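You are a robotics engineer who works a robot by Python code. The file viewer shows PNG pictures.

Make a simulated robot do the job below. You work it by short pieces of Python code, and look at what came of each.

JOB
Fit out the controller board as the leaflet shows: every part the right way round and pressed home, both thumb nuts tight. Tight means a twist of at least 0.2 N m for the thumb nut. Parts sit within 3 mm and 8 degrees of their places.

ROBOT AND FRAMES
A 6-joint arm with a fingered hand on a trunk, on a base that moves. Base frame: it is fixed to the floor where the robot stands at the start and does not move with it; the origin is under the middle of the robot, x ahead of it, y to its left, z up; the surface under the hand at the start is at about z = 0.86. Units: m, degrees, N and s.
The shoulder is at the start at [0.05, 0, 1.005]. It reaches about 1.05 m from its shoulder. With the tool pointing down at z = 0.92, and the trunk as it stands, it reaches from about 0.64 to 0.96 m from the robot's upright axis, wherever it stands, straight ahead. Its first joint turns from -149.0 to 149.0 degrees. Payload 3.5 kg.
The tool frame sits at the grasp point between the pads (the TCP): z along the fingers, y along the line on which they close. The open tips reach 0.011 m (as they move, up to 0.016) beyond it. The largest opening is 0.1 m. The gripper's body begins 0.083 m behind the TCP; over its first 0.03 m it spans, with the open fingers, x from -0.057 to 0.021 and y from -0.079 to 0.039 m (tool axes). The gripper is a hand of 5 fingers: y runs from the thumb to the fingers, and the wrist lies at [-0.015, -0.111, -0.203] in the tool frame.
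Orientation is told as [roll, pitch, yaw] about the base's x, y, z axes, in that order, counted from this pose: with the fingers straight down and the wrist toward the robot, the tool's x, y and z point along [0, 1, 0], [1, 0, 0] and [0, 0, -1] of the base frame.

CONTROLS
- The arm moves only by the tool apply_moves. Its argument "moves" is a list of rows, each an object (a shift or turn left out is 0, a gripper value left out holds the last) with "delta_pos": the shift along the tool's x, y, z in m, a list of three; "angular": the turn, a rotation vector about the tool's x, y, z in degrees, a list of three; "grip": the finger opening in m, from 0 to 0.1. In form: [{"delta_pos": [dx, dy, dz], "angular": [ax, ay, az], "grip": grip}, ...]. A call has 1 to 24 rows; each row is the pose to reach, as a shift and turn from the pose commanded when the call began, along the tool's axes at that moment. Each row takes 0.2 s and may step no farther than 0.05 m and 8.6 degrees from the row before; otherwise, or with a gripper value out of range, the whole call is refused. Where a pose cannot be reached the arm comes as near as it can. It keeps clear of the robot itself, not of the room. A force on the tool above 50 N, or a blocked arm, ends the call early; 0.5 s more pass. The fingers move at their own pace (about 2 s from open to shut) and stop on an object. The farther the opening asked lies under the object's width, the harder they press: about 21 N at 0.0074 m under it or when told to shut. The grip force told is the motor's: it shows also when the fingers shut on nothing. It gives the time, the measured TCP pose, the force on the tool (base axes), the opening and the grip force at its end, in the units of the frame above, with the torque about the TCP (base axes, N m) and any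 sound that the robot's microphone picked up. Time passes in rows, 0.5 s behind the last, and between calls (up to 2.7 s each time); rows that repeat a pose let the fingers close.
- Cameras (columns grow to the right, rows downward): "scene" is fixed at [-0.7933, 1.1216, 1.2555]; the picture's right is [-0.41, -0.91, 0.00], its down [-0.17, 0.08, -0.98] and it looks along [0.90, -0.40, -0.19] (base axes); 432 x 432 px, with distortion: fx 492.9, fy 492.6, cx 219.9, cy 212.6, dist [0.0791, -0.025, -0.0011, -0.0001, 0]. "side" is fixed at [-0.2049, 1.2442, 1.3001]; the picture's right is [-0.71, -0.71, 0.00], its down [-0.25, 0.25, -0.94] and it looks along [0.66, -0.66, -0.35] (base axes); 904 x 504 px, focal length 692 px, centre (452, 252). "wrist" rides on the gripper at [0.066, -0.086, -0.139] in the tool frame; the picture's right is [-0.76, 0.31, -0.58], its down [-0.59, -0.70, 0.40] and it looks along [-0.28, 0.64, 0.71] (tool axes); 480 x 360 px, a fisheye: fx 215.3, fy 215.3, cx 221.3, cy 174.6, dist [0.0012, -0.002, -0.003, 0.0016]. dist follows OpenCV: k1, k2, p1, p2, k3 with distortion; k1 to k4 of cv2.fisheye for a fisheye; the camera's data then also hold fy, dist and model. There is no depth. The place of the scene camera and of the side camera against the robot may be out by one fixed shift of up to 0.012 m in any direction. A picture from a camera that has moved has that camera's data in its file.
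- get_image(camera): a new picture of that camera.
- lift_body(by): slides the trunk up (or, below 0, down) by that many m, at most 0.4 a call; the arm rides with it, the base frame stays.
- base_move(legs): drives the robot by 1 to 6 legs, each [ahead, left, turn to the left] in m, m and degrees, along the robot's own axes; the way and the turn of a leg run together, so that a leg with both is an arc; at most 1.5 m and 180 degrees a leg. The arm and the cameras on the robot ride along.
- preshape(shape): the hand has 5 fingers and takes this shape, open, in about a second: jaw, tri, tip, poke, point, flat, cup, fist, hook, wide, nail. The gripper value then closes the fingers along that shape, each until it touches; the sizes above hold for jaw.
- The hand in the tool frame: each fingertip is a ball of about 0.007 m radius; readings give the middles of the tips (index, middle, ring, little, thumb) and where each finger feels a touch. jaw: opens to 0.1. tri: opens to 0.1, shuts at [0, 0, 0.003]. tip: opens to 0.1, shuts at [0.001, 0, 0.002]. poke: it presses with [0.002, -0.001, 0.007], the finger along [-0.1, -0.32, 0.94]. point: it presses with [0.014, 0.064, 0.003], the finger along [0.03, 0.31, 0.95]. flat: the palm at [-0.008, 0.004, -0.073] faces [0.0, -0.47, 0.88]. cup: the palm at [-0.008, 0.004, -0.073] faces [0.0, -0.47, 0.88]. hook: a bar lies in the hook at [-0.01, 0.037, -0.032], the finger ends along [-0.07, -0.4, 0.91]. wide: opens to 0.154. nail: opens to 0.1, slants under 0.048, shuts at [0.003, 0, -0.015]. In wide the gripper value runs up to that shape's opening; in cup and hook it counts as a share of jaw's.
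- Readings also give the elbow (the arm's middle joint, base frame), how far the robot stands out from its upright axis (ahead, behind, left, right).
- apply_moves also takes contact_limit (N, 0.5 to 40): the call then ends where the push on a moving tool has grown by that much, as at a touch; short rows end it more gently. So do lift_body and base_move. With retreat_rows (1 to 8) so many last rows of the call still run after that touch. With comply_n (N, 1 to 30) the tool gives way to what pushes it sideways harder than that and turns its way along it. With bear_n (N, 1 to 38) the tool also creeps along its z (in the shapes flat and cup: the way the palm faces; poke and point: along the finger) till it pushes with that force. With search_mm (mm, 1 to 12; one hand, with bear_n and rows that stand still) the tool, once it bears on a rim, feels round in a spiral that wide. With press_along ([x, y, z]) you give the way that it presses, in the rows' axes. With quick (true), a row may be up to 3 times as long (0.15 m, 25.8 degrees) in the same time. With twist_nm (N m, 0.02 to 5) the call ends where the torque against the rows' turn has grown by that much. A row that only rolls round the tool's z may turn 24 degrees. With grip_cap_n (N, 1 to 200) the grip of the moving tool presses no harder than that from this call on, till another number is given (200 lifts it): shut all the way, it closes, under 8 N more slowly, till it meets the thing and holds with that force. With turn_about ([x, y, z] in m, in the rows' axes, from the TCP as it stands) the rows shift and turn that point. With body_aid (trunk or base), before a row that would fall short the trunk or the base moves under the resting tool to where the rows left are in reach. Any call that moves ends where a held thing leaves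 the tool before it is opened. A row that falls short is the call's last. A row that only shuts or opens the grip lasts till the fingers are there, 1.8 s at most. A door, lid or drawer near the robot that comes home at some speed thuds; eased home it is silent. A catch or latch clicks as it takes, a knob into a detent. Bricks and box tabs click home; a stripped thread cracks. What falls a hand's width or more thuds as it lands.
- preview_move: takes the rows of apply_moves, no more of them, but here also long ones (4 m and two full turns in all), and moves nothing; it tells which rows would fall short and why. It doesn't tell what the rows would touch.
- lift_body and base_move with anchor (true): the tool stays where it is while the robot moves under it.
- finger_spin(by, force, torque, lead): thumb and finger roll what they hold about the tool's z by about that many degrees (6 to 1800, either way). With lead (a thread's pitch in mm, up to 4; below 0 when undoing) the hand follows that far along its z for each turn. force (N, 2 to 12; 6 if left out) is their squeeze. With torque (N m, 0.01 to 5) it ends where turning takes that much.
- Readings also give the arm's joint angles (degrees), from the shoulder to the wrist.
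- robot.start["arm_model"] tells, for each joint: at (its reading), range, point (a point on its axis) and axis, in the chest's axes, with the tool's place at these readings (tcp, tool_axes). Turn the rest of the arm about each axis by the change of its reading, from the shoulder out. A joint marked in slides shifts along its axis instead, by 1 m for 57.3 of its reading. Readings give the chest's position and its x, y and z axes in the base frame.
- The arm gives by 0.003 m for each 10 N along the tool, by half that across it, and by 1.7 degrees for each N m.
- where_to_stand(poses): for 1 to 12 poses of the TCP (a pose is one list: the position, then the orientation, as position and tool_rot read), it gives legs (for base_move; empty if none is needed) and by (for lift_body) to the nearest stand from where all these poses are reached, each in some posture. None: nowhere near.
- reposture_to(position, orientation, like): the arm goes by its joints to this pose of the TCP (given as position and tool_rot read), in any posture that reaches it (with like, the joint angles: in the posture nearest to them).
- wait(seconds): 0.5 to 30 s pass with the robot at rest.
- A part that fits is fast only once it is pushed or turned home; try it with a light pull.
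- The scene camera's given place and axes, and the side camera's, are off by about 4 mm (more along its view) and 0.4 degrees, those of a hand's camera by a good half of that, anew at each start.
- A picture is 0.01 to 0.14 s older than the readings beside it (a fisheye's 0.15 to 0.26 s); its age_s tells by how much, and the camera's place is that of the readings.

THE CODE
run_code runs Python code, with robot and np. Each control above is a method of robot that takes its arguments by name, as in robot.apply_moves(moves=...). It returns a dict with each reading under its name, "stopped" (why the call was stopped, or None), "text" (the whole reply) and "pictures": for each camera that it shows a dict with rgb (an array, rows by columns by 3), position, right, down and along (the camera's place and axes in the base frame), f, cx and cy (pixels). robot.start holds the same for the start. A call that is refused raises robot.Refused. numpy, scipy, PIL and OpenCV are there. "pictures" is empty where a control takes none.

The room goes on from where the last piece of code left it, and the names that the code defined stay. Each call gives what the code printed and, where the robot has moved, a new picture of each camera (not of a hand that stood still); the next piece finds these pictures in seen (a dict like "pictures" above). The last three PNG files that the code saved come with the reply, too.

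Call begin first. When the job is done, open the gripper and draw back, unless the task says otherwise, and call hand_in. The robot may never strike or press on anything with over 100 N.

Request:
begin()

```text
The code runs in /workdir/runs/start0.
time_s: 0.0
position: [0.5619, 0.4843, 1.1054]
tool_rot: [-0.1, 0.0, 0.1]
wrist_force: [0.0, -0.2, -0.3]
ft_torque: [0.03, -0.01, -0.01]
width: 0.0998
grasp_force: 0.1
shape: jaw
fingertips: [[0.0056, 0.0549, -0.0002], [-0.0108, 0.0567, 0.0034], [-0.0285, 0.0563, -0.0006], [-0.0435, 0.053, -0.0212], [0.0008, -0.0574, 0.0034]]
joint angles: [-49.4, 116.1, 0.0, 11.9, -27.1, -90.0, 43.0]
elbow: [0.3903, 0.3993, 1.2626]
trunk travel left (down, up): [-0.5, 0.21]
robot x, y, heading: [-0.0019, 0.0027, -0.0]
stands out: [0.633, 0.334, 0.57, 0.31]
chest position: [-0.0021, 0.0013, 1.0059]
chest axes: [[1.0, 0.0, 0.0009], [0.0, 1.0, -0.0017], [-0.0009, 0.0017, 1.0]]
at 0 s; pictures: scene, wrist, side
```

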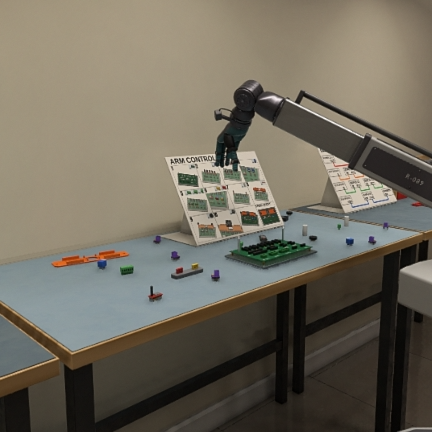

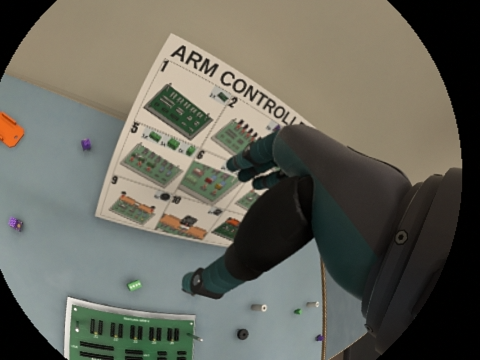

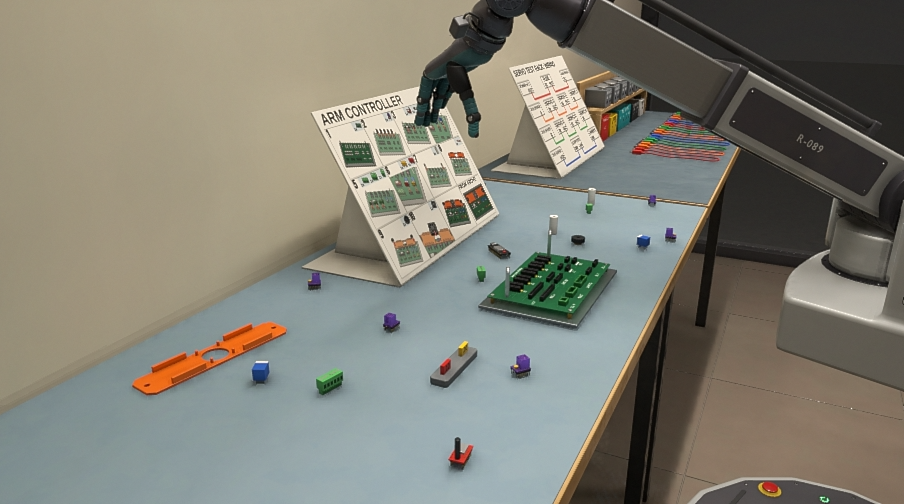

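```python
import numpy as np, cv2, json, os
from PIL import Image
print(robot.start.keys())
print(robot.start['arm_model'])
for k,v in robot.start['pictures'].items():
    print(k,{a:(b if a!='rgb' else b.shape) for a,b in v.items()})
print(robot.start['text'])
print([m for m in dir(robot) if not m.startswith('_')])
def save(img,name,scale=1,crop=None):
    im=img
    if crop is not None:
        x0,y0,x1,y1=crop
        im=im[y0:y1,x0:x1]
    if scale!=1:
        im=cv2.resize(im,None,fx=scale,fy=scale,interpolation=cv2.INTER_CUBIC)
    Image.fromarray(im).save(name)
P=robot.start['pictures']
save(P['side']['rgb'],'a.png',4,(300,70,520,290))
save(P['side']['rgb'],'b.png',4,(460,170,700,340))
save(P['wrist']['rgb'],'c.png',2.5)
```

```text
dict_keys(['stopped', 'text', 'time_s', 'position', 'tool_rot', 'wrist_force', 'ft_torque', 'width', 'grasp_force', 'shape', 'fingertips', 'joint angles', 'elbow', 'trunk travel left (down, up)', 'robot x, y, heading', 'stands out', 'chest position', 'chest axes', 'pictures', 'arm_model'])
{'at': [-49.37, 116.15, 0.0, 11.9, -27.15, -89.99, 42.96], 'range': [[-147.0, 147.0], [38.0, 138.0], [0.0, 0.0], [0.0, 19.0], [-164.0, 164.0], [-115.0, 115.0], [-172.0, 172.0]], 'point': [[0.0508, -0.0015, -0.1297], [0.0509, -0.0017, 0.0003], [0.2615, 0.2433, 0.1591], [0.3946, 0.3982, 0.2596], [0.3946, 0.3982, 0.2596], [0.4531, 0.4662, 0.3037], [0.4922, 0.4664, 0.2518]], 'axis': [[-0.0009, 0.0017, -1.0], [0.759, -0.6511, -0.0018], [0.0, 0.0, 0.0], [0.5849, 0.6805, 0.4413], [0.5849, 0.6805, 0.4413], [0.5448, -0.7327, 0.4078], [0.601, 0.002, -0.7992]], 'slides': [False, False, False, True, False, False, False], 'tcp': [0.5641, 0.4818, 0.1007], 'tool_axes': [[-0.0002, 1.0, 0.0024], [1.0, 0.0002, -0.001], [-0.001, 0.0024, -1.0]]}
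scene {'position': array([-0.7933,  1.1216,  1.2555]), 'right': array([-0.4108, -0.9117,  0.    ]), 'down': array([-0.174 ,  0.0784, -0.9816]), 'along': array([ 0.895 , -0.4032, -0.1909]), 'f': 492.9, 'cx': 219.9, 'cy': 212.6, 'fy': 492.6, 'dist': array([ 0.0791, -0.025 , -0.0011, -0.0001,  0.    ]), 'model': 'radial', 'age_s': 0.081, 'rgb': (432, 432, 3)}
wrist {'position': array([0.4761, 0.5531, 1.2428]), 'right': array([ 0.306 , -0.756 ,  0.5786]), 'down': array([-0.7024, -0.5895, -0.3989]), 'along': array([ 0.6427, -0.2843, -0.7114]), 'f': 215.3, 'cx': 221.3, 'cy': 174.6, 'fy': 215.3, 'dist': array([ 0.0012, -0.002 , -0.003 ,  0.0016]), 'model': 'fisheye', 'age_s': 0.187, 'rgb': (360, 480, 3)}
side {'position': array([-0.2049,  1.2442,  1.3001]), 'right': array([-0.707 , -0.7072,  0.    ]), 'down': array([-0.2477,  0.2476, -0.9367]), 'along': array([ 0.6625, -0.6622, -0.3502]), 'f': 692.4, 'cx': 452.0, 'cy': 252.0, 'age_s': 0.098, 'rgb': (504, 904, 3)}
time_s: 0.0
position: [0.5619, 0.4843, 1.1054]
tool_rot: [-0.1, 0.0, 0.1]
wrist_force: [0.0, -0.2, -0.3]
ft_torque: [0.03, -0.01, -0.01]
width: 0.0998
grasp_force: 0.1
shape: jaw
fingertips: [[0.0056, 0.0549, -0.0002], [-0.0108, 0.0567, 0.0034], [-0.0285, 0.0563, -0.0006], [-0.0435, 0.053, -0.0212], [0.0008, -0.0574, 0.0034]]
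joint angles: [-49.4, 116.1, 0.0, 11.9, -27.1, -90.0, 43.0]
elbow: [0.3903, 0.3993, 1.2626]
trunk travel left (down, up): [-0.5, 0.21]
robot x, y, heading: [-0.0019, 0.0027, -0.0]
stands out: [0.633, 0.334, 0.57, 0.31]
chest position: [-0.0021, 0.0013, 1.0059]
chest axes: [[1.0, 0.0, 0.0009], [0.0, 1.0, -0.0017], [-0.0009, 0.0017, 1.0]]
['Refused', 'start']
at 0 s; pictures: a.png, b.png, c.png
```

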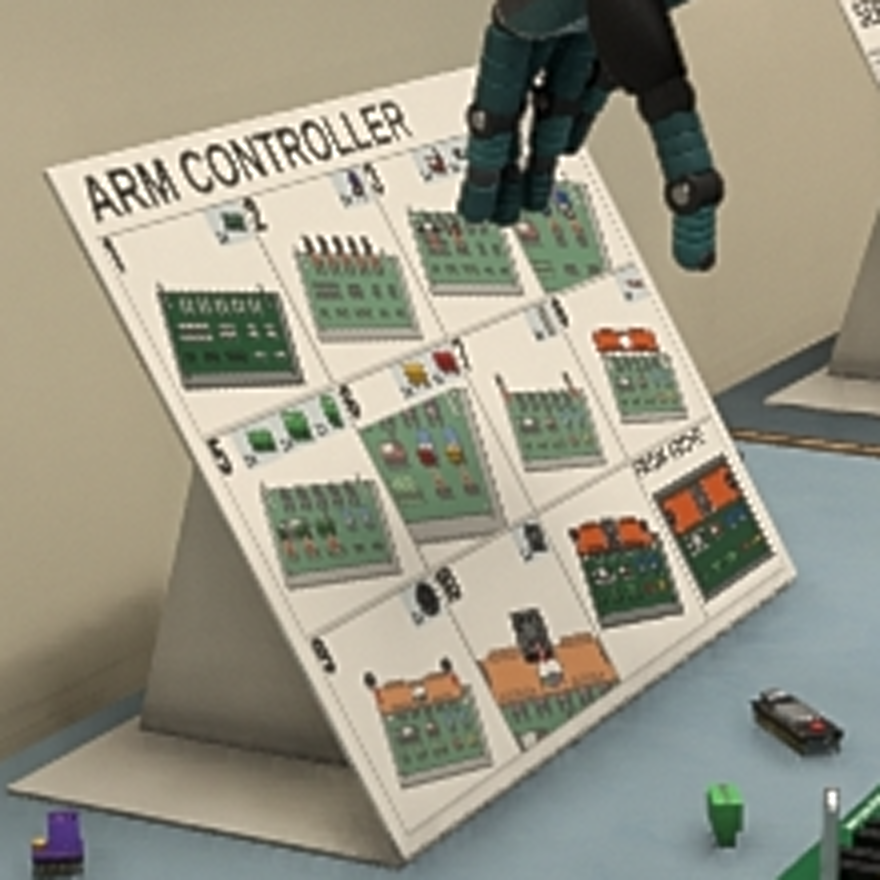

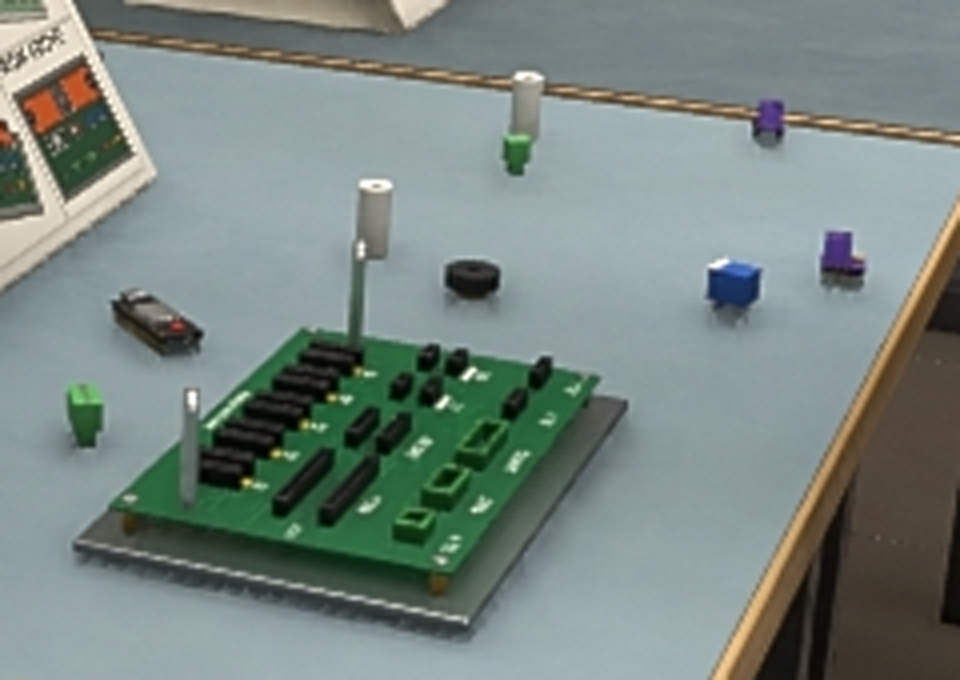

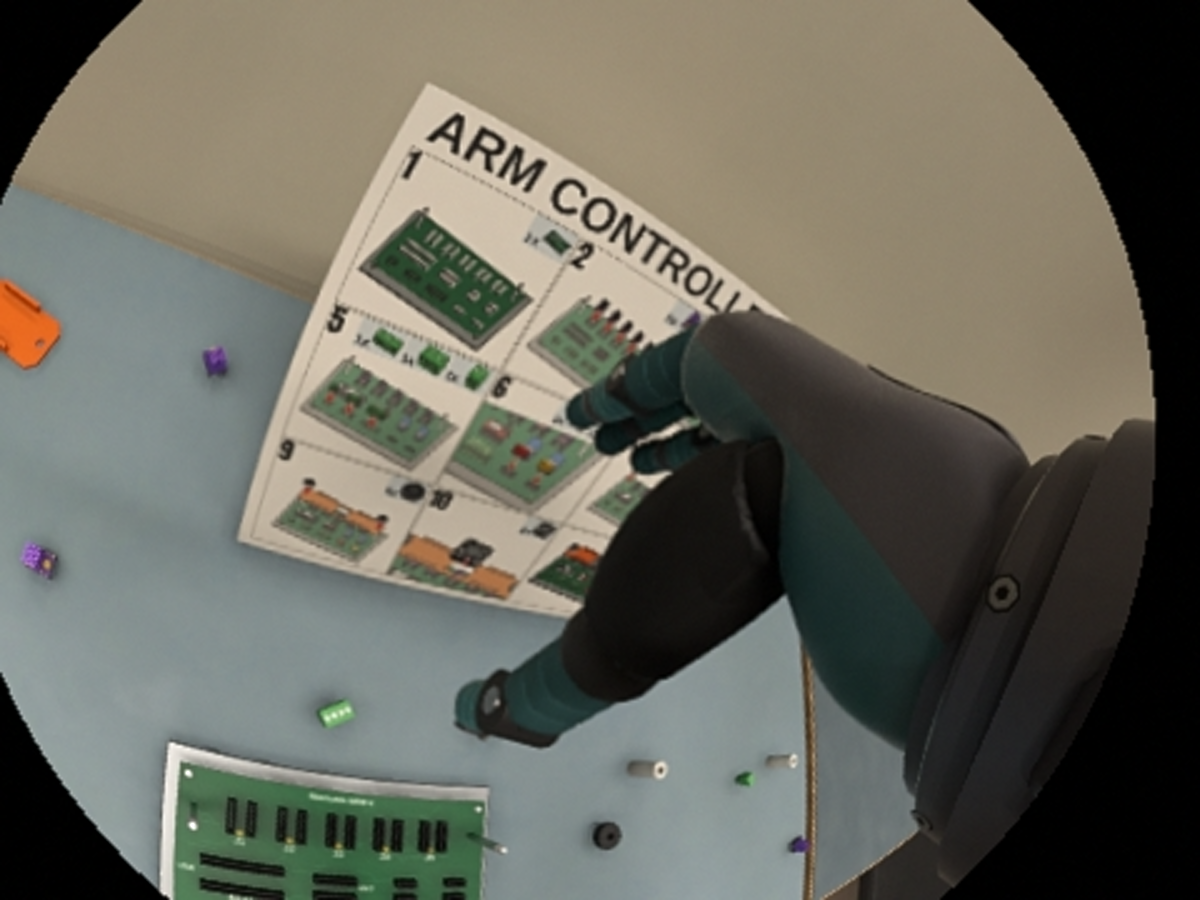

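```python
import time
from scipy.spatial.transform import Rotation as Rot
np.set_printoptions(precision=4,suppress=True,linewidth=160)
R0=np.array([[0,1,0],[1,0,0],[0,0,-1.]]).T
def rpy2R(r): return Rot.from_euler('xyz',r,degrees=True).as_matrix()@R0
def R2rpy(R): return Rot.from_matrix(R@R0.T).as_euler('xyz',degrees=True)
def camR(c): return np.array([c['right'],c['down'],c['along']],float).T
def proj(c,P):
    P=np.atleast_2d(np.array(P,float))
    q=(P-np.array(c['position']))@camR(c)
    fx=c['f']; fy=c.get('fy',fx)
    m=c.get('model')
    if m=='fisheye':
        r=np.hypot(q[:,0],q[:,1]); th=np.arctan2(r,q[:,2]); k=c['dist']
        td=th*(1+k[0]*th**2+k[1]*th**4+k[2]*th**6+k[3]*th**8)
        s=td/np.maximum(r,1e-12)
        x=q[:,0]*s;y=q[:,1]*s
    else:
        x=q[:,0]/q[:,2];y=q[:,1]/q[:,2]
        if m=='radial':
            k1,k2,p1,p2,k3=c['dist'];r2=x*x+y*y
            f=1+k1*r2+k2*r2**2+k3*r2**3
            x,y=x*f+2*p1*x*y+p2*(r2+2*x*x), y*f+p1*(r2+2*y*y)+2*p2*x*y
    return np.stack([fx*x+c['cx'],fy*y+c['cy']],1)
def ray(c,uv):
    uv=np.atleast_2d(np.array(uv,float))
    fx=c['f']; fy=c.get('fy',fx)
    x=(uv[:,0]-c['cx'])/fx;y=(uv[:,1]-c['cy'])/fy
    m=c.get('model')
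    if m=='fisheye':
        td=np.hypot(x,y);th=td.copy();k=c['dist']
        for i in range(10):
            th=td/(1+k[0]*th**2+k[1]*th**4+k[2]*th**6+k[3]*th**8)
        s=np.sin(th)/np.maximum(td,1e-12)
        d=np.stack([x*s,y*s,np.cos(th)],1)
    else:
        if m=='radial':
            u=cv2.undistortPoints(uv.reshape(-1,1,2),np.array([[fx,0,c['cx']],[0,fy,c['cy']],[0,0,1]]),np.array(c['dist'])).reshape(-1,2)
            x,y=u[:,0],u[:,1]
        d=np.stack([x,y,np.ones_like(x)],1); d/=np.linalg.norm(d,axis=1,keepdims=True)
    return d@camR(c).T
def hit(c,uv,z):
    d=ray(c,uv);p=np.array(c['position'])
    t=(z-p[2])/d[:,2]
    return p+d*t[:,None]
def tri(obs):
    A=np.zeros((3,3));b=np.zeros(3)
    for c,uv in obs:
        d=ray(c,uv)[0];M=np.eye(3)-np.outer(d,d);A+=M;b+=M@np.array(c['position'])
    X=np.linalg.solve(A,b)
    return X,[np.round(proj(c,X)[0]-np.array(uv),1) for c,uv in obs]
S=P['side'];W=P['wrist'];C=P['scene']
items={'purple1':(315,284),'purple2':(391,325),'purple3':(521,370),'purple4':(670,238),'purple5':(652,203),'blue1':(261,378),'blue2':(643,245),'green_big':(330,388),'green_mid':(481,278),'green_small':(589,211),'fuses':(454,370),'joy':(460,460),'orange':(212,358),'mcu':(499,252),'sp1':(553,233),'sp2':(592,204),'nut':(578,242),'plate_fl':(578,328),'plate_bl':(479,308),'plate_fr':(617,272),'leaf_bl':(401,286),'leaf_br':(498,214)}
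for k,v in items.items(): print(k,hit(S,v,0.86)[0])
print(tri([(S,(401,286)),(W,(96,216))]))
print(tri([(S,(311,112)),(W,(171,34))]))
print(tri([(S,(479,306)),(W,(67,297))]))
print(tri([(S,(578,238)),(W,(243,334))]))
```

```text
purple1 [0.6797 0.6729 0.86  ]
purple2 [0.48   0.6817 0.86  ]
purple3 [0.2697 0.6482 0.86  ]
purple4 [0.3862 0.062  0.86  ]
purple5 [ 0.5327 -0.1261  0.86  ]
blue1 [0.4818 0.8874 0.86  ]
blue2 [0.4021 0.1337 0.86  ]
green_big [0.4035 0.8414 0.86  ]
green_mid [0.5072 0.4648 0.86  ]
green_small [0.5974 0.0246 0.86  ]
fuses [0.3288 0.7072 0.86  ]
joy [0.1992 0.8289 0.86  ]
orange [0.5705 0.9061 0.86  ]
mcu [0.5674 0.3517 0.86  ]
sp1 [0.563 0.197 0.86 ]
sp2 [ 0.6231 -0.0245  0.86  ]
nut [0.4976 0.2057 0.86  ]
plate_fl [0.2873 0.5023 0.86  ]
plate_bl [0.4304 0.5522 0.86  ]
plate_fr [0.3631 0.2834 0.86  ]
leaf_bl [0.5753 0.58   0.86  ]
leaf_br [0.7218 0.1796 0.86  ]
(array([0.5685, 0.5834, 0.8627]), [array([1.1, 0.3]), array([-0.1, -1.1])])
(array([0.7108, 0.6357, 1.1261]), [array([0.6, 1.2]), array([ 0.8, -1.5])])
(array([0.4228, 0.557 , 0.8676]), [array([ 1.5, -0.2]), array([-0.4, -1.5])])
(array([0.49  , 0.2161, 0.8732]), [array([ 0.5, -0.4]), array([-0.4, -0.4])])
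at 0 s; pictures: none, as the robot has not moved
```

```python
print(hit(S,[(707,207),(557,498),(490,181),(0,412),(300,262)],0.86))
AM=robot.start['arm_model']
def fk_chest(q):
    T=np.eye(4)
    for i in range(7):
        a=np.array(AM['axis'][i]);p=np.array(AM['point'][i]);d=q[i]-AM['at'][i]
        if np.linalg.norm(a)<0.5: continue
        a=a/np.linalg.norm(a)
        M=np.eye(4)
        if AM['slides'][i]: M[:3,3]=a*d/57.3
        else:
            Rr=Rot.from_rotvec(a*np.radians(d)).as_matrix();M[:3,:3]=Rr;M[:3,3]=p-Rr@p
        T=T@M
    E=np.eye(4);E[:3,:3]=np.array(AM['tool_axes']).T;E[:3,3]=AM['tcp']
    return T@E
E=fk_chest(AM['at'])
for i in range(7):
    print(i,E[:3,:3].T@(np.array(AM['point'][i])-E[:3,3]),E[:3,:3].T@np.array(AM['axis'][i]))
print(robot.preview_move(moves=[{'delta_pos':[0,-0.15,0.2]}])['text'])
print(robot.where_to_stand(poses=[[0.39,0.42,0.88,0,0,20],[0.39,0.42,0.88,0,0,110],[0.39,0.42,0.88,0,0,-70]])['text'])
```

```text
[[ 0.4313 -0.1838  0.86  ]
 [ 0.0962  0.8051  0.86  ]
 [ 0.9191 -0.0137  0.86  ]
 [ 0.6236  1.1329  0.86  ]
 [ 0.7802  0.6351  0.86  ]]
0 [-0.4838 -0.5132  0.2298] [-0.0007  0.0001  1.    ]
1 [-0.4836 -0.5132  0.0998] [-0.6513  0.7589 -0.0005]
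2 [-0.2383 -0.3027 -0.0587] [0. 0. 0.]
3 [-0.0832 -0.1697 -0.1589] [ 0.6814  0.5846 -0.4403]
4 [-0.0832 -0.1697 -0.1589] [ 0.6814  0.5846 -0.4403]
5 [-0.0151 -0.1112 -0.2029] [-0.7318  0.5442 -0.4101]
6 [-0.015  -0.0721 -0.1511] [-0.      0.6018  0.7986]
every row is in reach
fingertips at the last pose, as now bent (base frame): [[0.468, 0.49, 0.905], [0.47, 0.473, 0.901], [0.47, 0.456, 0.905], [0.466, 0.441, 0.926], [0.355, 0.484, 0.902]]
legs: [[-0.075, 0.0, 0.0]]
by: 0.1
at 0 s; pictures: scene, wrist, side
```

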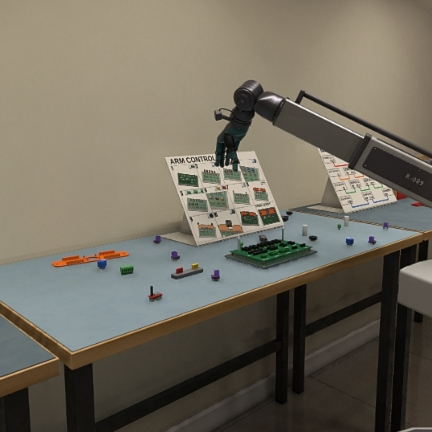

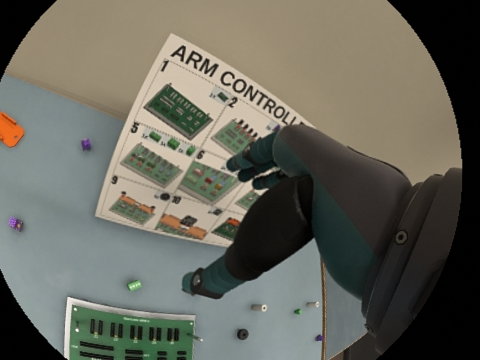

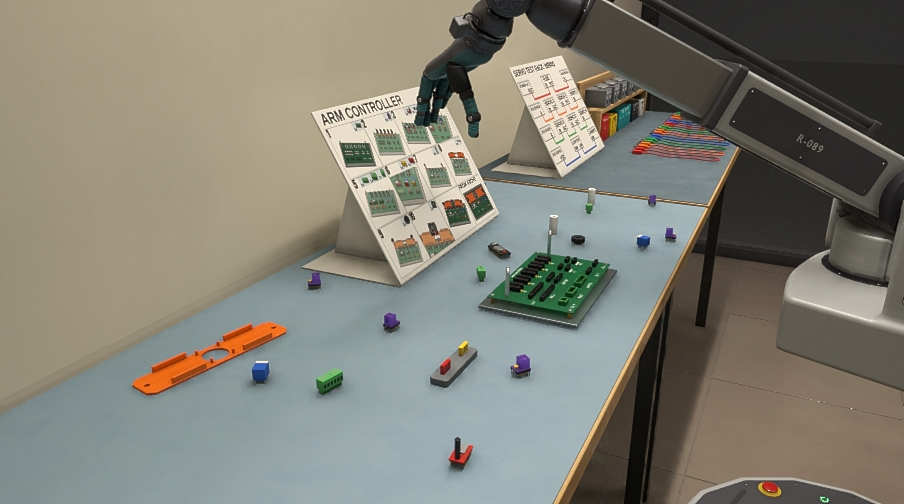

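```python
from scipy.optimize import least_squares
ST={'last':robot.start}
LOG=[]
def upd(r):
    if r is not None and 'position' in r and r['position'] is not None:
        ST['last']=r
        LOG.append({k:v for k,v in r.items() if k not in('pictures',)})
    return r
def pose():
    r=ST['last'];return np.array(r['position'],float),rpy2R(r['tool_rot'])
def brief(r=None):
    r=r or ST['last']
    keys=['time_s','position','tool_rot','wrist_force','ft_torque','width','grasp_force','joint angles']
    s=' '.join(f"{k}={np.array(r[k]).tolist()}" for k in keys if k in r)
    if r.get('stopped'): s+=' STOPPED:'+str(r['stopped'])
    std=('time_s','position','tool_rot','wrist_force','ft_torque','width','grasp_force','shape','fingertips:','joint angles','elbow','trunk travel','robot x','stands out','chest')
    ex=[l for l in r['text'].split('\n') if not l.startswith(std)]
    if ex: s+=' | '+' | '.join(ex)
    print(s)
WT=np.array([-0.0151,-0.1112,-0.2029]);A7=np.array([0,0.6018,0.7986])
QL=np.array(AM['range'])
def ik(p,R,chest=None,cR=None,q0=None):
    r=ST['last']
    chest=np.array(r['chest position']) if chest is None else np.array(chest)
    cR=np.array(r['chest axes']).T if cR is None else cR
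    pc=cR.T@(np.array(p)-chest);Rc=cR.T@R
    q0=np.array(r['joint angles'],float) if q0 is None else np.array(q0,float)
    idx=[0,1,3,4,5,6]
    def f(x):
        q=np.zeros(7);q[idx]=x;E=fk_chest(q)
        return np.r_[(E[:3,3]-pc)*5,Rot.from_matrix(E[:3,:3]@Rc.T).as_rotvec()]
    s=least_squares(f,q0[idx],method='lm')
    q=np.zeros(7);q[idx]=s.x
    m=min(min(q[i]-QL[i,0],QL[i,1]-q[i])*(10 if i==3 else 1) for i in idx)
    return q,m
def rows_to(p,R,step=0.04,astep=7.0,frm=None,grip=None,nmin=1):
    p0,Ra=pose() if frm is None else frm
    dp=Ra.T@(np.array(p)-p0);rv=Rot.from_matrix(Ra.T@R).as_rotvec(degrees=True)
    n=max(nmin,int(np.ceil(np.linalg.norm(dp)/step)),int(np.ceil(np.linalg.norm(rv)/astep)))
    rows=[]
    for i in range(1,n+1):
        row={'delta_pos':(dp*i/n).tolist(),'angular':(rv*i/n).tolist()}
        if grip is not None: row['grip']=float(grip)
        rows.append(row)
    return rows
def goto(p,R=None,step=0.035,astep=6.5,grip=None,hold=1,quiet=False,**kw):
    if R is None: R=pose()[1]
    for it in range(12):
        rows=rows_to(p,R,step,astep,grip=grip)
        last=len(rows)<=24-hold
        rows=rows[:24-hold]
        if last: rows=rows+[rows[-1]]*hold
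        r=upd(robot.apply_moves(moves=rows,**kw))
        if r['stopped'] or last: break
    if not quiet or r['stopped']: brief(r)
    return r
def shot(cam='wrist'):
    r=robot.get_image(camera=cam)
    return r['pictures'][cam]
r=robot.get_image(camera='scene');print(r.keys(),r['text'])
save(r['pictures']['scene']['rgb'],'a.png',5,(210,170,432,290))
save(r['pictures']['scene']['rgb'],'b.png',5,(0,210,240,340))
print(ik(*pose()))
```

```text
dict_keys(['stopped', 'text', 'taken', 'pictures']) taken
(array([-49.4522, 116.048 ,   0.    ,  11.9309, -27.2331, -89.9687,  42.9173]), np.float64(21.952046828533184))
at 0 s; pictures: a.png, b.png
```

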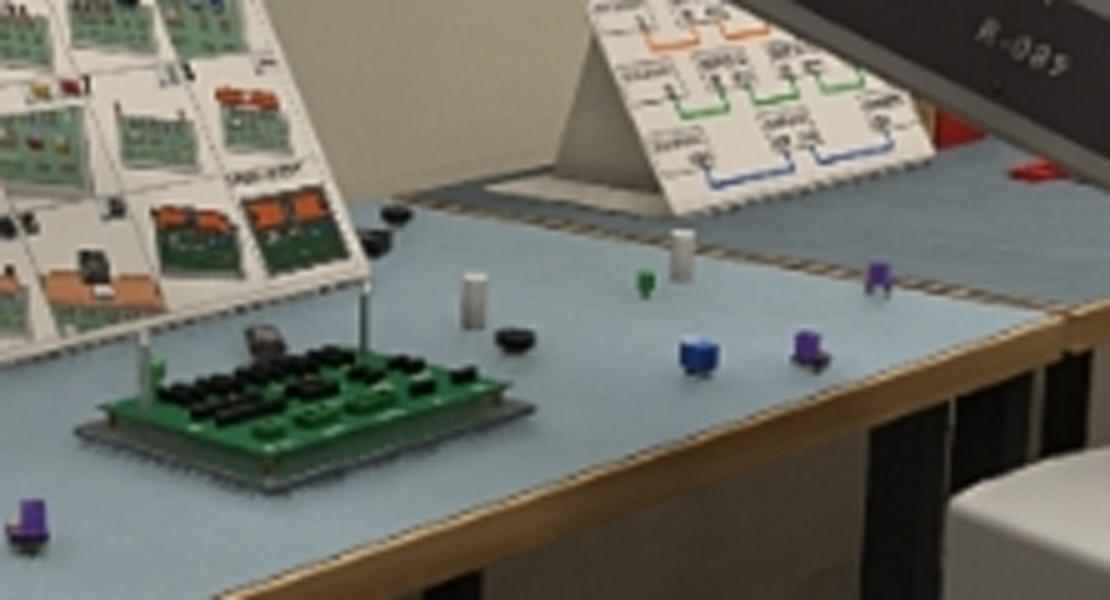

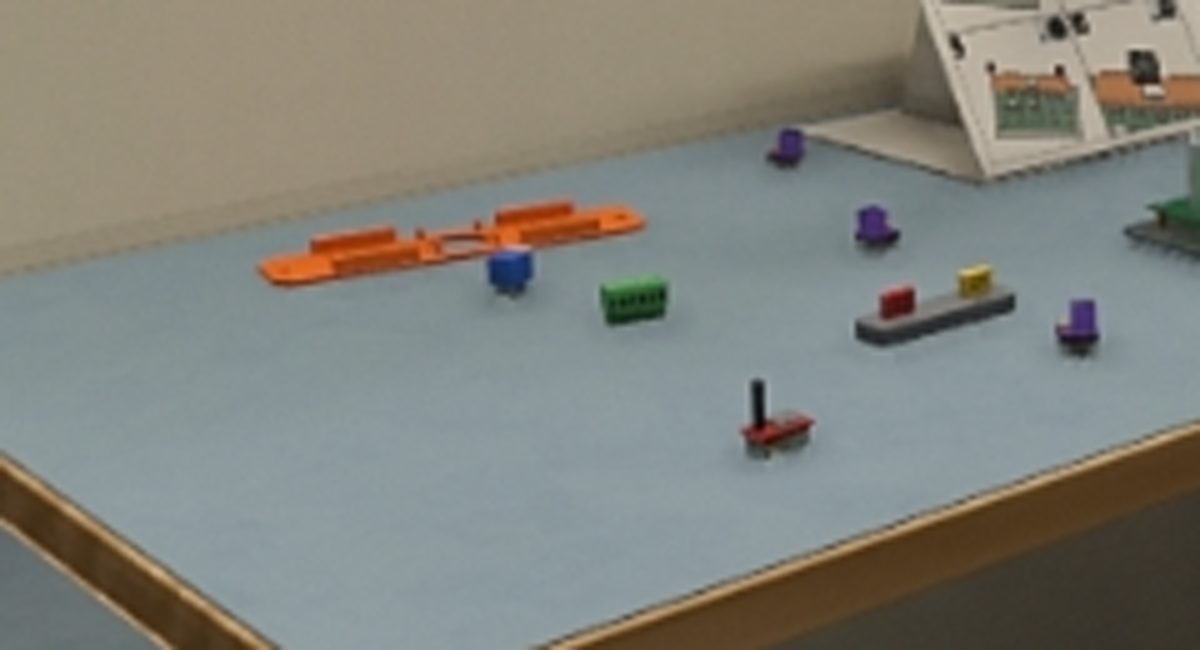

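```python
TH=18.7
U=np.array([np.cos(np.radians(TH)),np.sin(np.radians(TH)),0]);V=np.array([-U[1],U[0],0]);Z=np.array([0,0,1.])
def TB(u,v,z): return u*U+v*V+z*Z
def BT(p): 
    p=np.array(p);return np.stack([p@U,p@V,p@Z],-1)
def Rd(yaw_t): return rpy2R([0,0,TH+yaw_t])
r=upd(robot.lift_body(by=0.12));brief(r)
r=upd(robot.base_move(legs=[[-0.17,0.15,0],[0,0,18.7]]));print(r['text'])
print(BT(pose()[0]),BT(r['chest position']))
```

```text
time_s=2.0 position=[0.5632, 0.4861, 1.223] tool_rot=[-0.1, -0.1, 0.1] wrist_force=[0.2, 0.9, 1.1] ft_torque=[0.01, -0.02, -0.01] width=0.0998 grasp_force=0.1 joint angles=[-49.4, 116.0, 0.0, 11.8, -27.2, -89.9, 43.0]
time_s: 4.9
position: [0.207, 0.785, 1.2242]
tool_rot: [-0.1, -0.1, 18.7]
wrist_force: [-0.2, 0.3, -0.5]
ft_torque: [0.02, -0.02, -0.01]
width: 0.0998
grasp_force: 0.0
shape: jaw
fingertips: [[0.0056, 0.0549, -0.0002], [-0.0108, 0.0567, 0.0034], [-0.0285, 0.0563, -0.0006], [-0.0435, 0.053, -0.0212], [0.0008, -0.0574, 0.0034]]
joint angles: [-49.4, 116.1, 0.0, 11.9, -27.3, -90.0, 43.0]
elbow: [0.0742, 0.651, 1.3854]
trunk travel left (down, up): [-0.621, 0.089]
robot x, y, heading: [-0.1724, 0.1467, 18.7]
stands out: [0.633, 0.332, 0.571, 0.31]
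chest position: [-0.1704, 0.1471, 1.1246]
chest axes: [[0.9475, 0.3197, 0.001], [-0.3197, 0.9475, -0.0016], [-0.0015, 0.0012, 1.0]]
[0.4478 0.6772 1.2242] [-0.1142  0.194   1.1246]
at 5 s; pictures: scene, wrist, side
```

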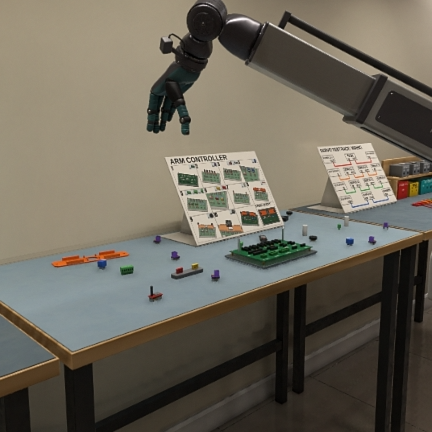

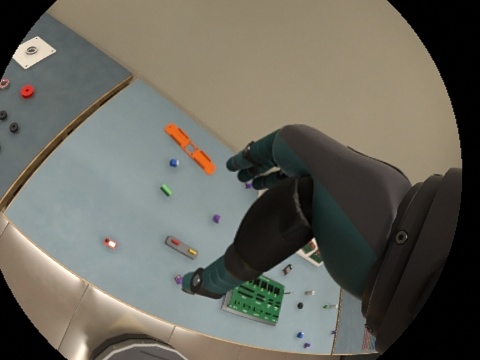

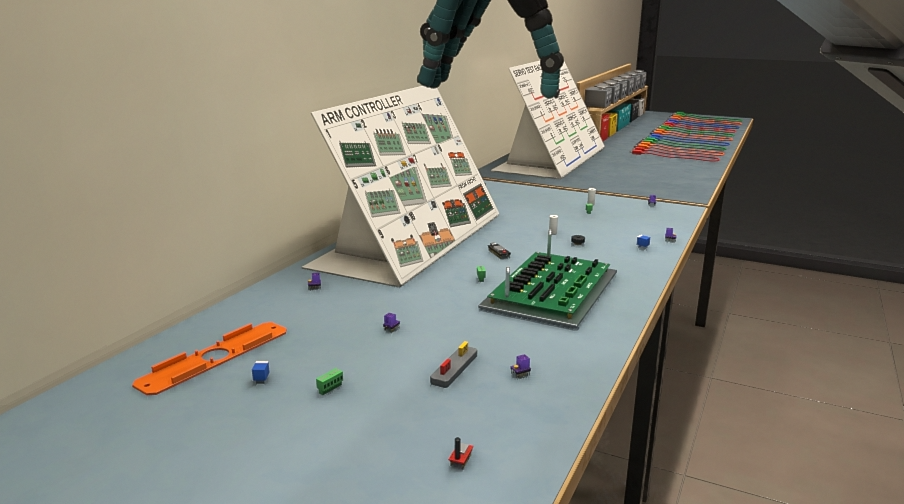

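```python
c=seen['wrist'];p,R=pose()
CT=R.T@(c['position']-p);CRt=R.T@camR(c);print(CT,CRt)
r=upd(robot.preshape(shape='fist'));brief(r)
for tgt,yw in [((0.62,0.2,1.12),-20),((0.68,0.16,1.0),-31)]:
    print(ik(TB(*tgt),Rd(yw)))
goto(TB(0.62,0.2,1.15),Rd(-20))
goto(TB(0.66,0.12,1.0),Rd(-31))
w=shot();save(w['rgb'],'a.png',2.5)
```

```text
[ 0.0678 -0.0853 -0.1385] [[-0.757  -0.5877 -0.2856]
 [ 0.3049 -0.7042  0.6413]
 [-0.578   0.3984  0.7122]]
time_s=6.5 position=[0.2074, 0.7846, 1.2244] tool_rot=[0.0, -0.1, 18.7] wrist_force=[-0.6, -0.5, 0.3] ft_torque=[-0.04, -0.01, -0.01] width=0.0 grasp_force=0.0 joint angles=[-49.4, 116.1, 0.0, 11.9, -27.2, -90.0, 43.0]
(array([ -3.2719, 109.0125,   0.    ,   7.3222, -14.2036, -74.7589,  22.6669]), np.float64(28.98748072147734))
(array([ -1.1983,  96.9419,   0.    ,   9.4652, -20.5153, -65.8232,  35.3088]), np.float64(41.05808221171753))
time_s=10.0 position=[0.5252, 0.3879, 1.1527] tool_rot=[0.1, -0.3, -1.6] wrist_force=[0.1, -0.2, 0.0] ft_torque=[0.02, -0.01, -0.03] width=0.0 grasp_force=0.0 joint angles=[-3.1, 111.7, 0.0, 8.1, -14.1, -77.2, 22.2] | joints allow a turn about the tool's z of: [70.0, -70.0]
time_s=12.2 position=[0.5843, 0.3244, 1.0006] tool_rot=[-0.3, 0.4, -12.3] wrist_force=[-0.3, 0.2, 0.1] ft_torque=[-0.02, 0.01, 0.0] width=0.0 grasp_force=0.0 joint angles=[2.5, 97.2, 0.0, 8.4, -18.4, -65.2, 31.2] | joints allow a turn about the tool's z of: [90.0, -90.0]
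at 12 s; pictures: scene, wrist, side, a.png
```

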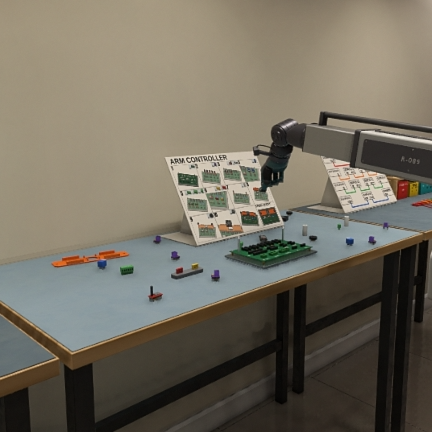

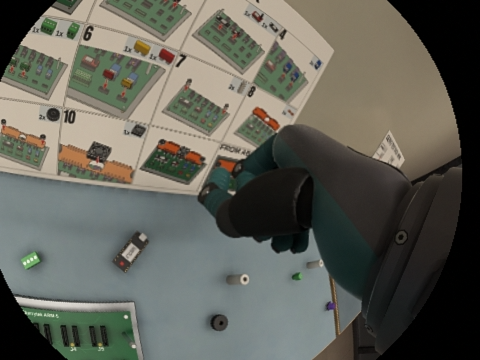

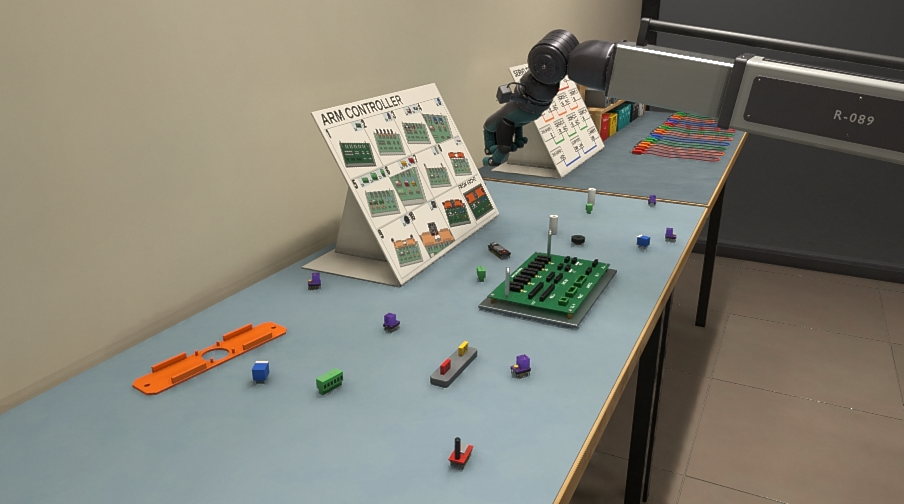

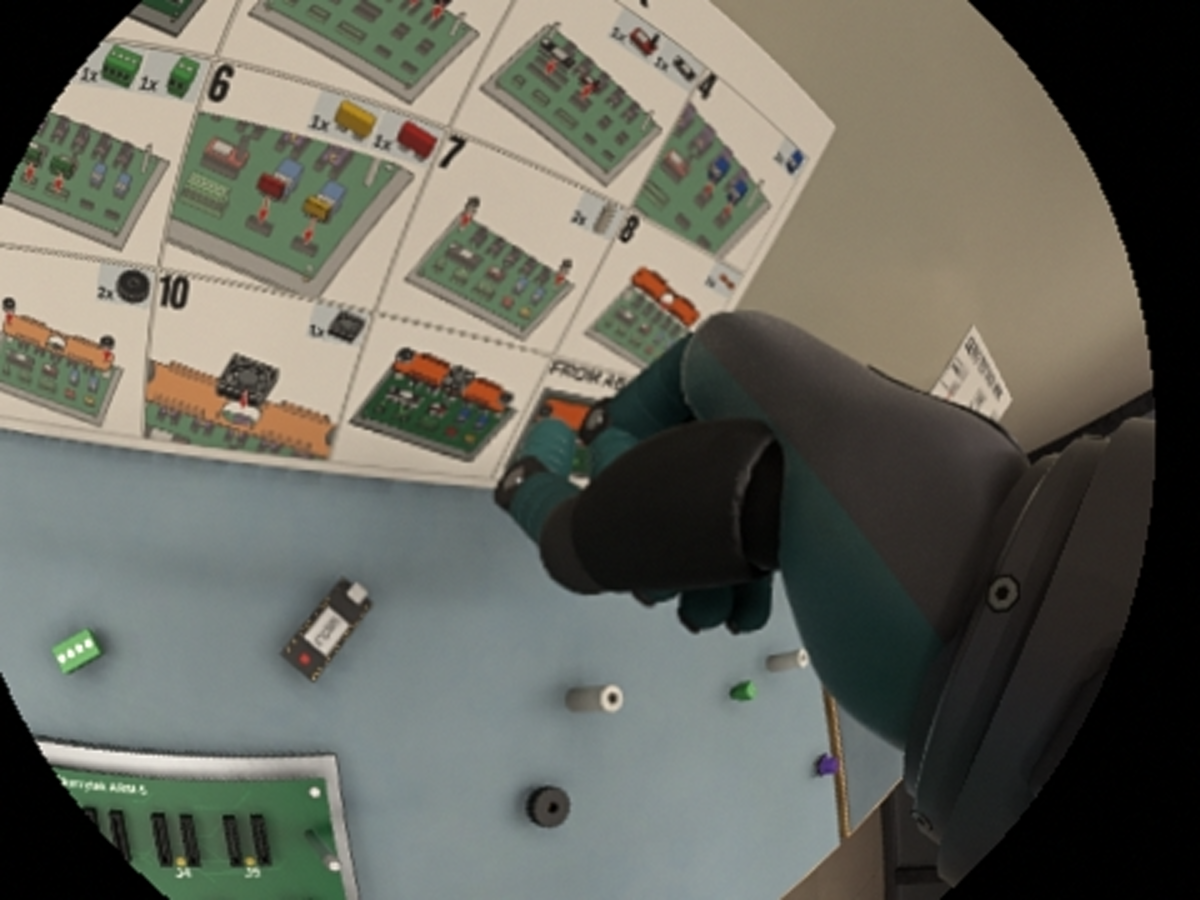

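```python
print(BT(tri([(S,(439,83)),(w,(334,50))])[0]),tri([(S,(439,83)),(w,(334,50))])[1])
L0=TB(0.726,0.371,0.863);LT=np.cos(np.radians(30))*Z+np.sin(np.radians(30))*U;LS=-V;LN=np.cross(LS,LT)
print(LN)
def rectify(c,O,ex,ey,x0,x1,y0,y1,res,img=None):
    xs=np.arange(x0,x1,res);ys=np.arange(y1,y0,-res)
    X,Y=np.meshgrid(xs,ys)
    Pp=O+X.reshape(-1,1)*ex+Y.reshape(-1,1)*ey
    uv=proj(c,Pp).reshape(X.shape+(2,)).astype(np.float32)
    return cv2.remap(c['rgb'] if img is None else img,uv[...,0],uv[...,1],cv2.INTER_CUBIC)
save(rectify(w,L0,LS,LT,-0.01,0.45,-0.01,0.31,0.0004),'a.png')
save(rectify(W,L0,LS,LT,-0.01,0.45,-0.01,0.31,0.0004),'b.png')
```

```text
[ 0.8627 -0.0253  1.1291] [array([-0.4,  0.5]), array([0.8, 0. ])]
[-0.8203 -0.2777  0.5   ]
at 12 s; pictures: a.png, b.png
```

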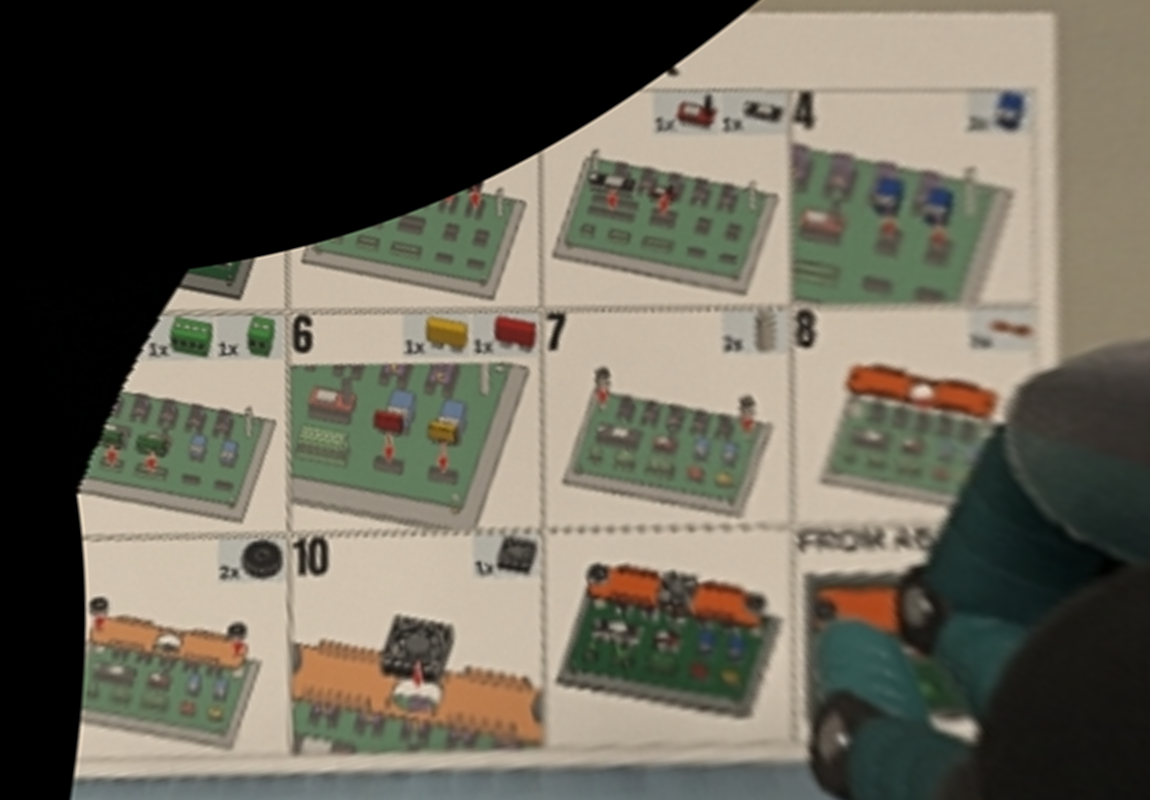

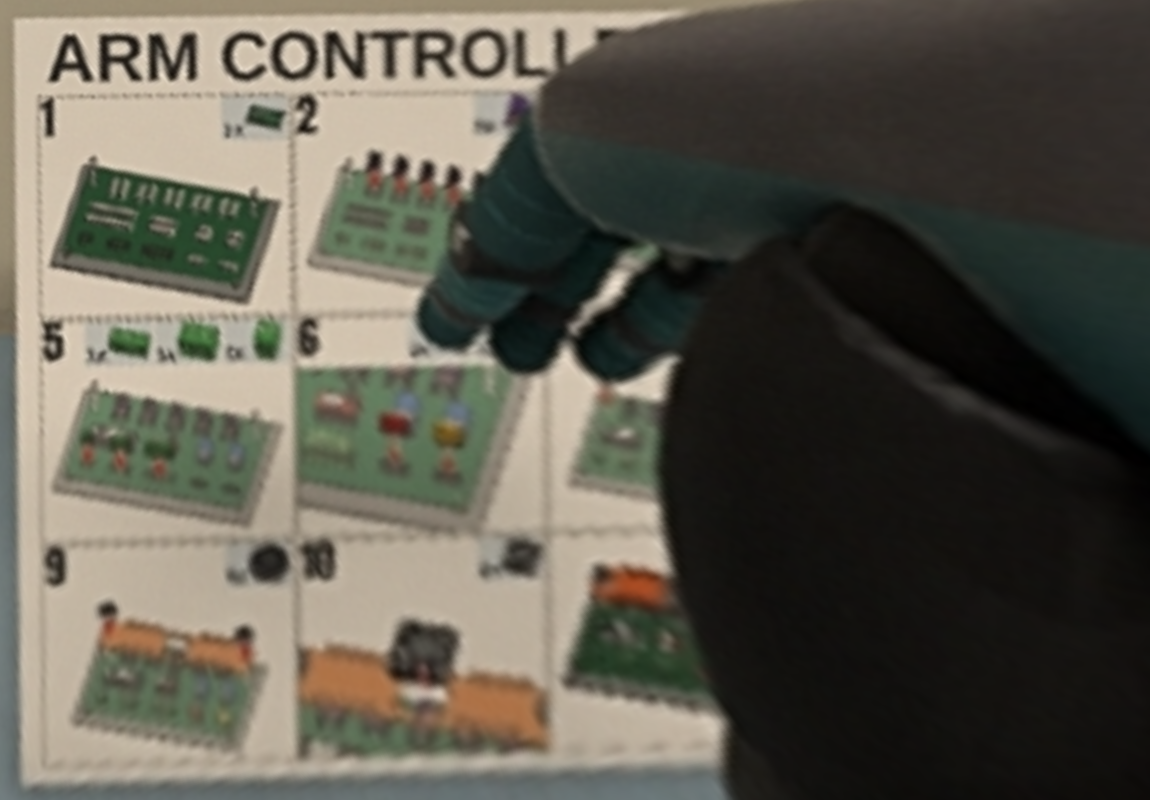

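```python
from scipy.optimize import minimize
TLp=TB(0.877,0.374,1.126);TRp=TB(0.8627,-0.0253,1.126);BLp=TB(0.7255,0.374,0.863)
LS=(TRp-TLp)/np.linalg.norm(TRp-TLp);LT=TLp-BLp;LT-=LS*(LT@LS);LT/=np.linalg.norm(LT);LN=np.cross(LS,LT);L0=BLp
CT=np.array([0.0675,-0.0855,-0.1385])
import itertools
FIST=[(np.array(c),0.0) for c in itertools.product([-0.058,0.028],[-0.053,0.04],[-0.127,-0.009])]+[(CT,0.028),(np.array([-0.015,-0.072,-0.151]),0.048),(WT,0.065)]
FP=np.array([a for a,b in FIST]);FR=np.array([b for a,b in FIST])
def wcam(p,R):
    M=R@CRt
    return dict(position=p+R@CT,right=M[:,0],down=M[:,1],along=M[:,2],f=215.3,fy=215.3,cx=221.3,cy=174.6,dist=W['dist'],model='fisheye')
def ik_fast(p,R,chest=None):
    r=ST['last'];chest=np.array(r['chest position']) if chest is None else chest;cR=np.array(r['chest axes']).T
    sh=chest+cR@np.array([0.0508,-0.0016,0.0003])
    w=p+R@WT;d=w-sh;L=np.linalg.norm(d);d/=L
    a=R@A7
    return L,np.degrees(np.arccos(np.clip(a@d,-1,1))),d,sh
def panel(i):
    col=(i-1)%4;row=(i-1)//4
    return np.array([0.057+0.0965*col,0.222-0.088*row])
def plan_view(sc,half=(0.045,0.038),clear=0.025,zmin=0.955):
    ctr=L0+sc[0]*LS+sc[1]*LT
    cs=np.array([ctr+a*half[0]*LS+b*half[1]*LT for a in(-1,1) for b in(-1,1)])
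    def unpack(x): return x[:3],Rot.from_rotvec(x[3:]).as_matrix()@Rd(-50)
    def cost(x):
        p,R=unpack(x);c=wcam(p,R);uv=proj(c,cs)
        area=0.5*abs(np.cross(uv[3]-uv[0],uv[2]-uv[1]))
        pts=p+FP@R.T
        pen=np.sum(np.maximum(0,clear-((pts-L0)@LN-FR))**2)*1e5+np.sum(np.maximum(0,zmin-(pts[:,2]-FR))**2)*1e5
        rr=np.hypot(uv[:,0]-221,uv[:,1]-175)
        pen+=np.sum(np.maximum(0,rr-228)**2+np.maximum(0,8-uv[:,1])**2+np.maximum(0,uv[:,1]-352)**2+np.maximum(0,8-uv[:,0])**2)*0.01
        pen+=np.sum(np.maximum(0,np.minimum(uv[:,0]-195,(uv[:,1]-115)+(uv[:,0]-280)*0.7))**2)*0.01
        L,a,d,sh=ik_fast(p,R)
        pen+=(max(0,0.5-L)**2+max(0,L-0.79)**2)*1e4+max(0,a-108)**2*0.02+max(0,25-a)**2*0.02
        return -np.log(area)+pen+0.05*x[3:]@x[3:]
    s=minimize(cost,np.r_[ctr+LN*0.1-0.06*V-0.03*Z,0,0,0],method='BFGS')
    p,R=unpack(s.x);return p,R,np.sqrt(np.exp(-s.fun))
import warnings;warnings.filterwarnings('ignore')
VP={}
for i in range(1,13):
    p,R,q=plan_view(panel(i));VP[i]=(p,R)
    print(i,BT(p),R2rpy(R).round(0),round(q),((p+R@CT-L0)@LN).round(3),ik(p,R)[0].round(0))
```

```text
1 [0.7756 0.2188 1.0476] [ -8. -40. -45.] 148 0.06 [-17.  91.   0.  18. -77. -87.  82.]
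2 [0.7702 0.1249 1.0466] [ -9. -36. -49.] 149 0.053 [-10.  91.   0.  17. -73. -85.  79.]
3 [0.7668 0.0285 1.0466] [ -9. -36. -49.] 149 0.053 [ -3.  91.   0.  16. -73. -79.  77.]
4 [ 0.7633 -0.0679  1.0466] [ -9. -36. -49.] 149 0.053 [  4.  91.   0.  16. -72. -72.  75.]
5 [0.7226 0.2258 0.9782] [-21. -24. -44.] 146 0.053 [-17.  89.   0.  18. -64. -96.  73.]
6 [0.7192 0.1294 0.9782] [-21. -24. -44.] 146 0.053 [-10.  89.   0.  16. -65. -90.  70.]
7 [0.7157 0.0329 0.9782] [-21. -24. -44.] 146 0.053 [ -2.  89.   0.  15. -64. -83.  67.]
8 [ 0.7123 -0.0635  0.9782] [-21. -24. -44.] 146 0.053 [  5.  89.   0.  15. -64. -77.  64.]
9 [0.7055 0.2306 0.9817] [-59.  -8.   2.] 110 0.111 [-19.  87.   0.  15. -72. -81.  27.]
10 [0.7021 0.1341 0.9817] [-59.  -8.   2.] 110 0.111 [-11.  86.   0.  13. -72. -74.  25.]
11 [0.779  0.1041 1.0055] [-40. -49.  64.] 107 0.156 [ 13.  82.   0.   9. -69.  30.  43.]
12 [ 0.7724 -0.0043  1.0015] [-32. -53.  54.] 107 0.157 [ 21.  81.   0.  11. -70.  34.  49.]
at 12 s; pictures: none, as the robot has not moved
```

```python
LV={}
def multi(n=3):
    cs=[shot() for i in range(n)]
    c=dict(cs[-1]);c['rgb']=np.mean([x['rgb'].astype(float) for x in cs],0).round().astype(np.uint8)
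    return c
def show_panel(i,name,res=0.00011):
    s,t=panel(i)
    save(rectify(LV[i],L0,LS,LT,s-0.056,s+0.056,t-0.05,t+0.05,res),name)
p,R=VP[4]
goto(p+0.09*LN,R)
for i,nm in zip((4,3,2),'abc'):
    p,R=VP[i]
    goto(p+0.012*LN,R,step=0.02,hold=2)
    LV[i]=multi();show_panel(i,nm+'.png')
```

```text
time_s=14.4 position=[0.6711, 0.1573, 1.0906] tool_rot=[-9.1, -35.9, -48.7] wrist_force=[0.9, 0.5, -0.3] ft_torque=[0.05, 0.01, 0.01] width=0.0 grasp_force=0.1 joint angles=[4.8, 95.3, 0.0, 12.1, -70.7, -72.6, 71.1] | joints allow a turn about the tool's z of: [60.0, -160.0]
time_s=15.8 position=[0.7367, 0.1787, 1.0516] tool_rot=[-9.2, -36.1, -48.6] wrist_force=[-0.8, -0.5, 0.2] ft_torque=[-0.02, -0.03, -0.03] width=0.0 grasp_force=0.0 joint angles=[4.4, 91.9, 0.0, 15.9, -71.9, -71.9, 74.6] | mean force: [0.33, -0.17, -0.04] | joints allow a turn about the tool's z of: [30.0, -130.0]
time_s=17.2 position=[0.7055, 0.2703, 1.0528] tool_rot=[-9.2, -36.1, -48.6] wrist_force=[0.3, 0.1, 0.0] ft_torque=[0.01, 0.0, 0.0] width=0.0 grasp_force=0.1 joint angles=[-3.0, 92.0, 0.0, 15.8, -72.7, -78.8, 76.9] | mean force: [-0.12, 0.02, 0.48] | joints allow a turn about the tool's z of: [30.0, -140.0]
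time_s=18.7 position=[0.68, 0.3609, 1.0527] tool_rot=[-9.2, -36.1, -48.6] wrist_force=[0.2, -0.5, -0.9] ft_torque=[-0.01, 0.01, 0.02] width=0.0 grasp_force=0.1 joint angles=[-9.9, 91.9, 0.0, 16.7, -73.2, -85.4, 79.0] | mean force: [-0.19, 0.07, -0.1] | joints allow a turn about the tool's z of: [20.0, -150.0]
at 19 s; pictures: scene, wrist, side, a.png, b.png, c.png
```

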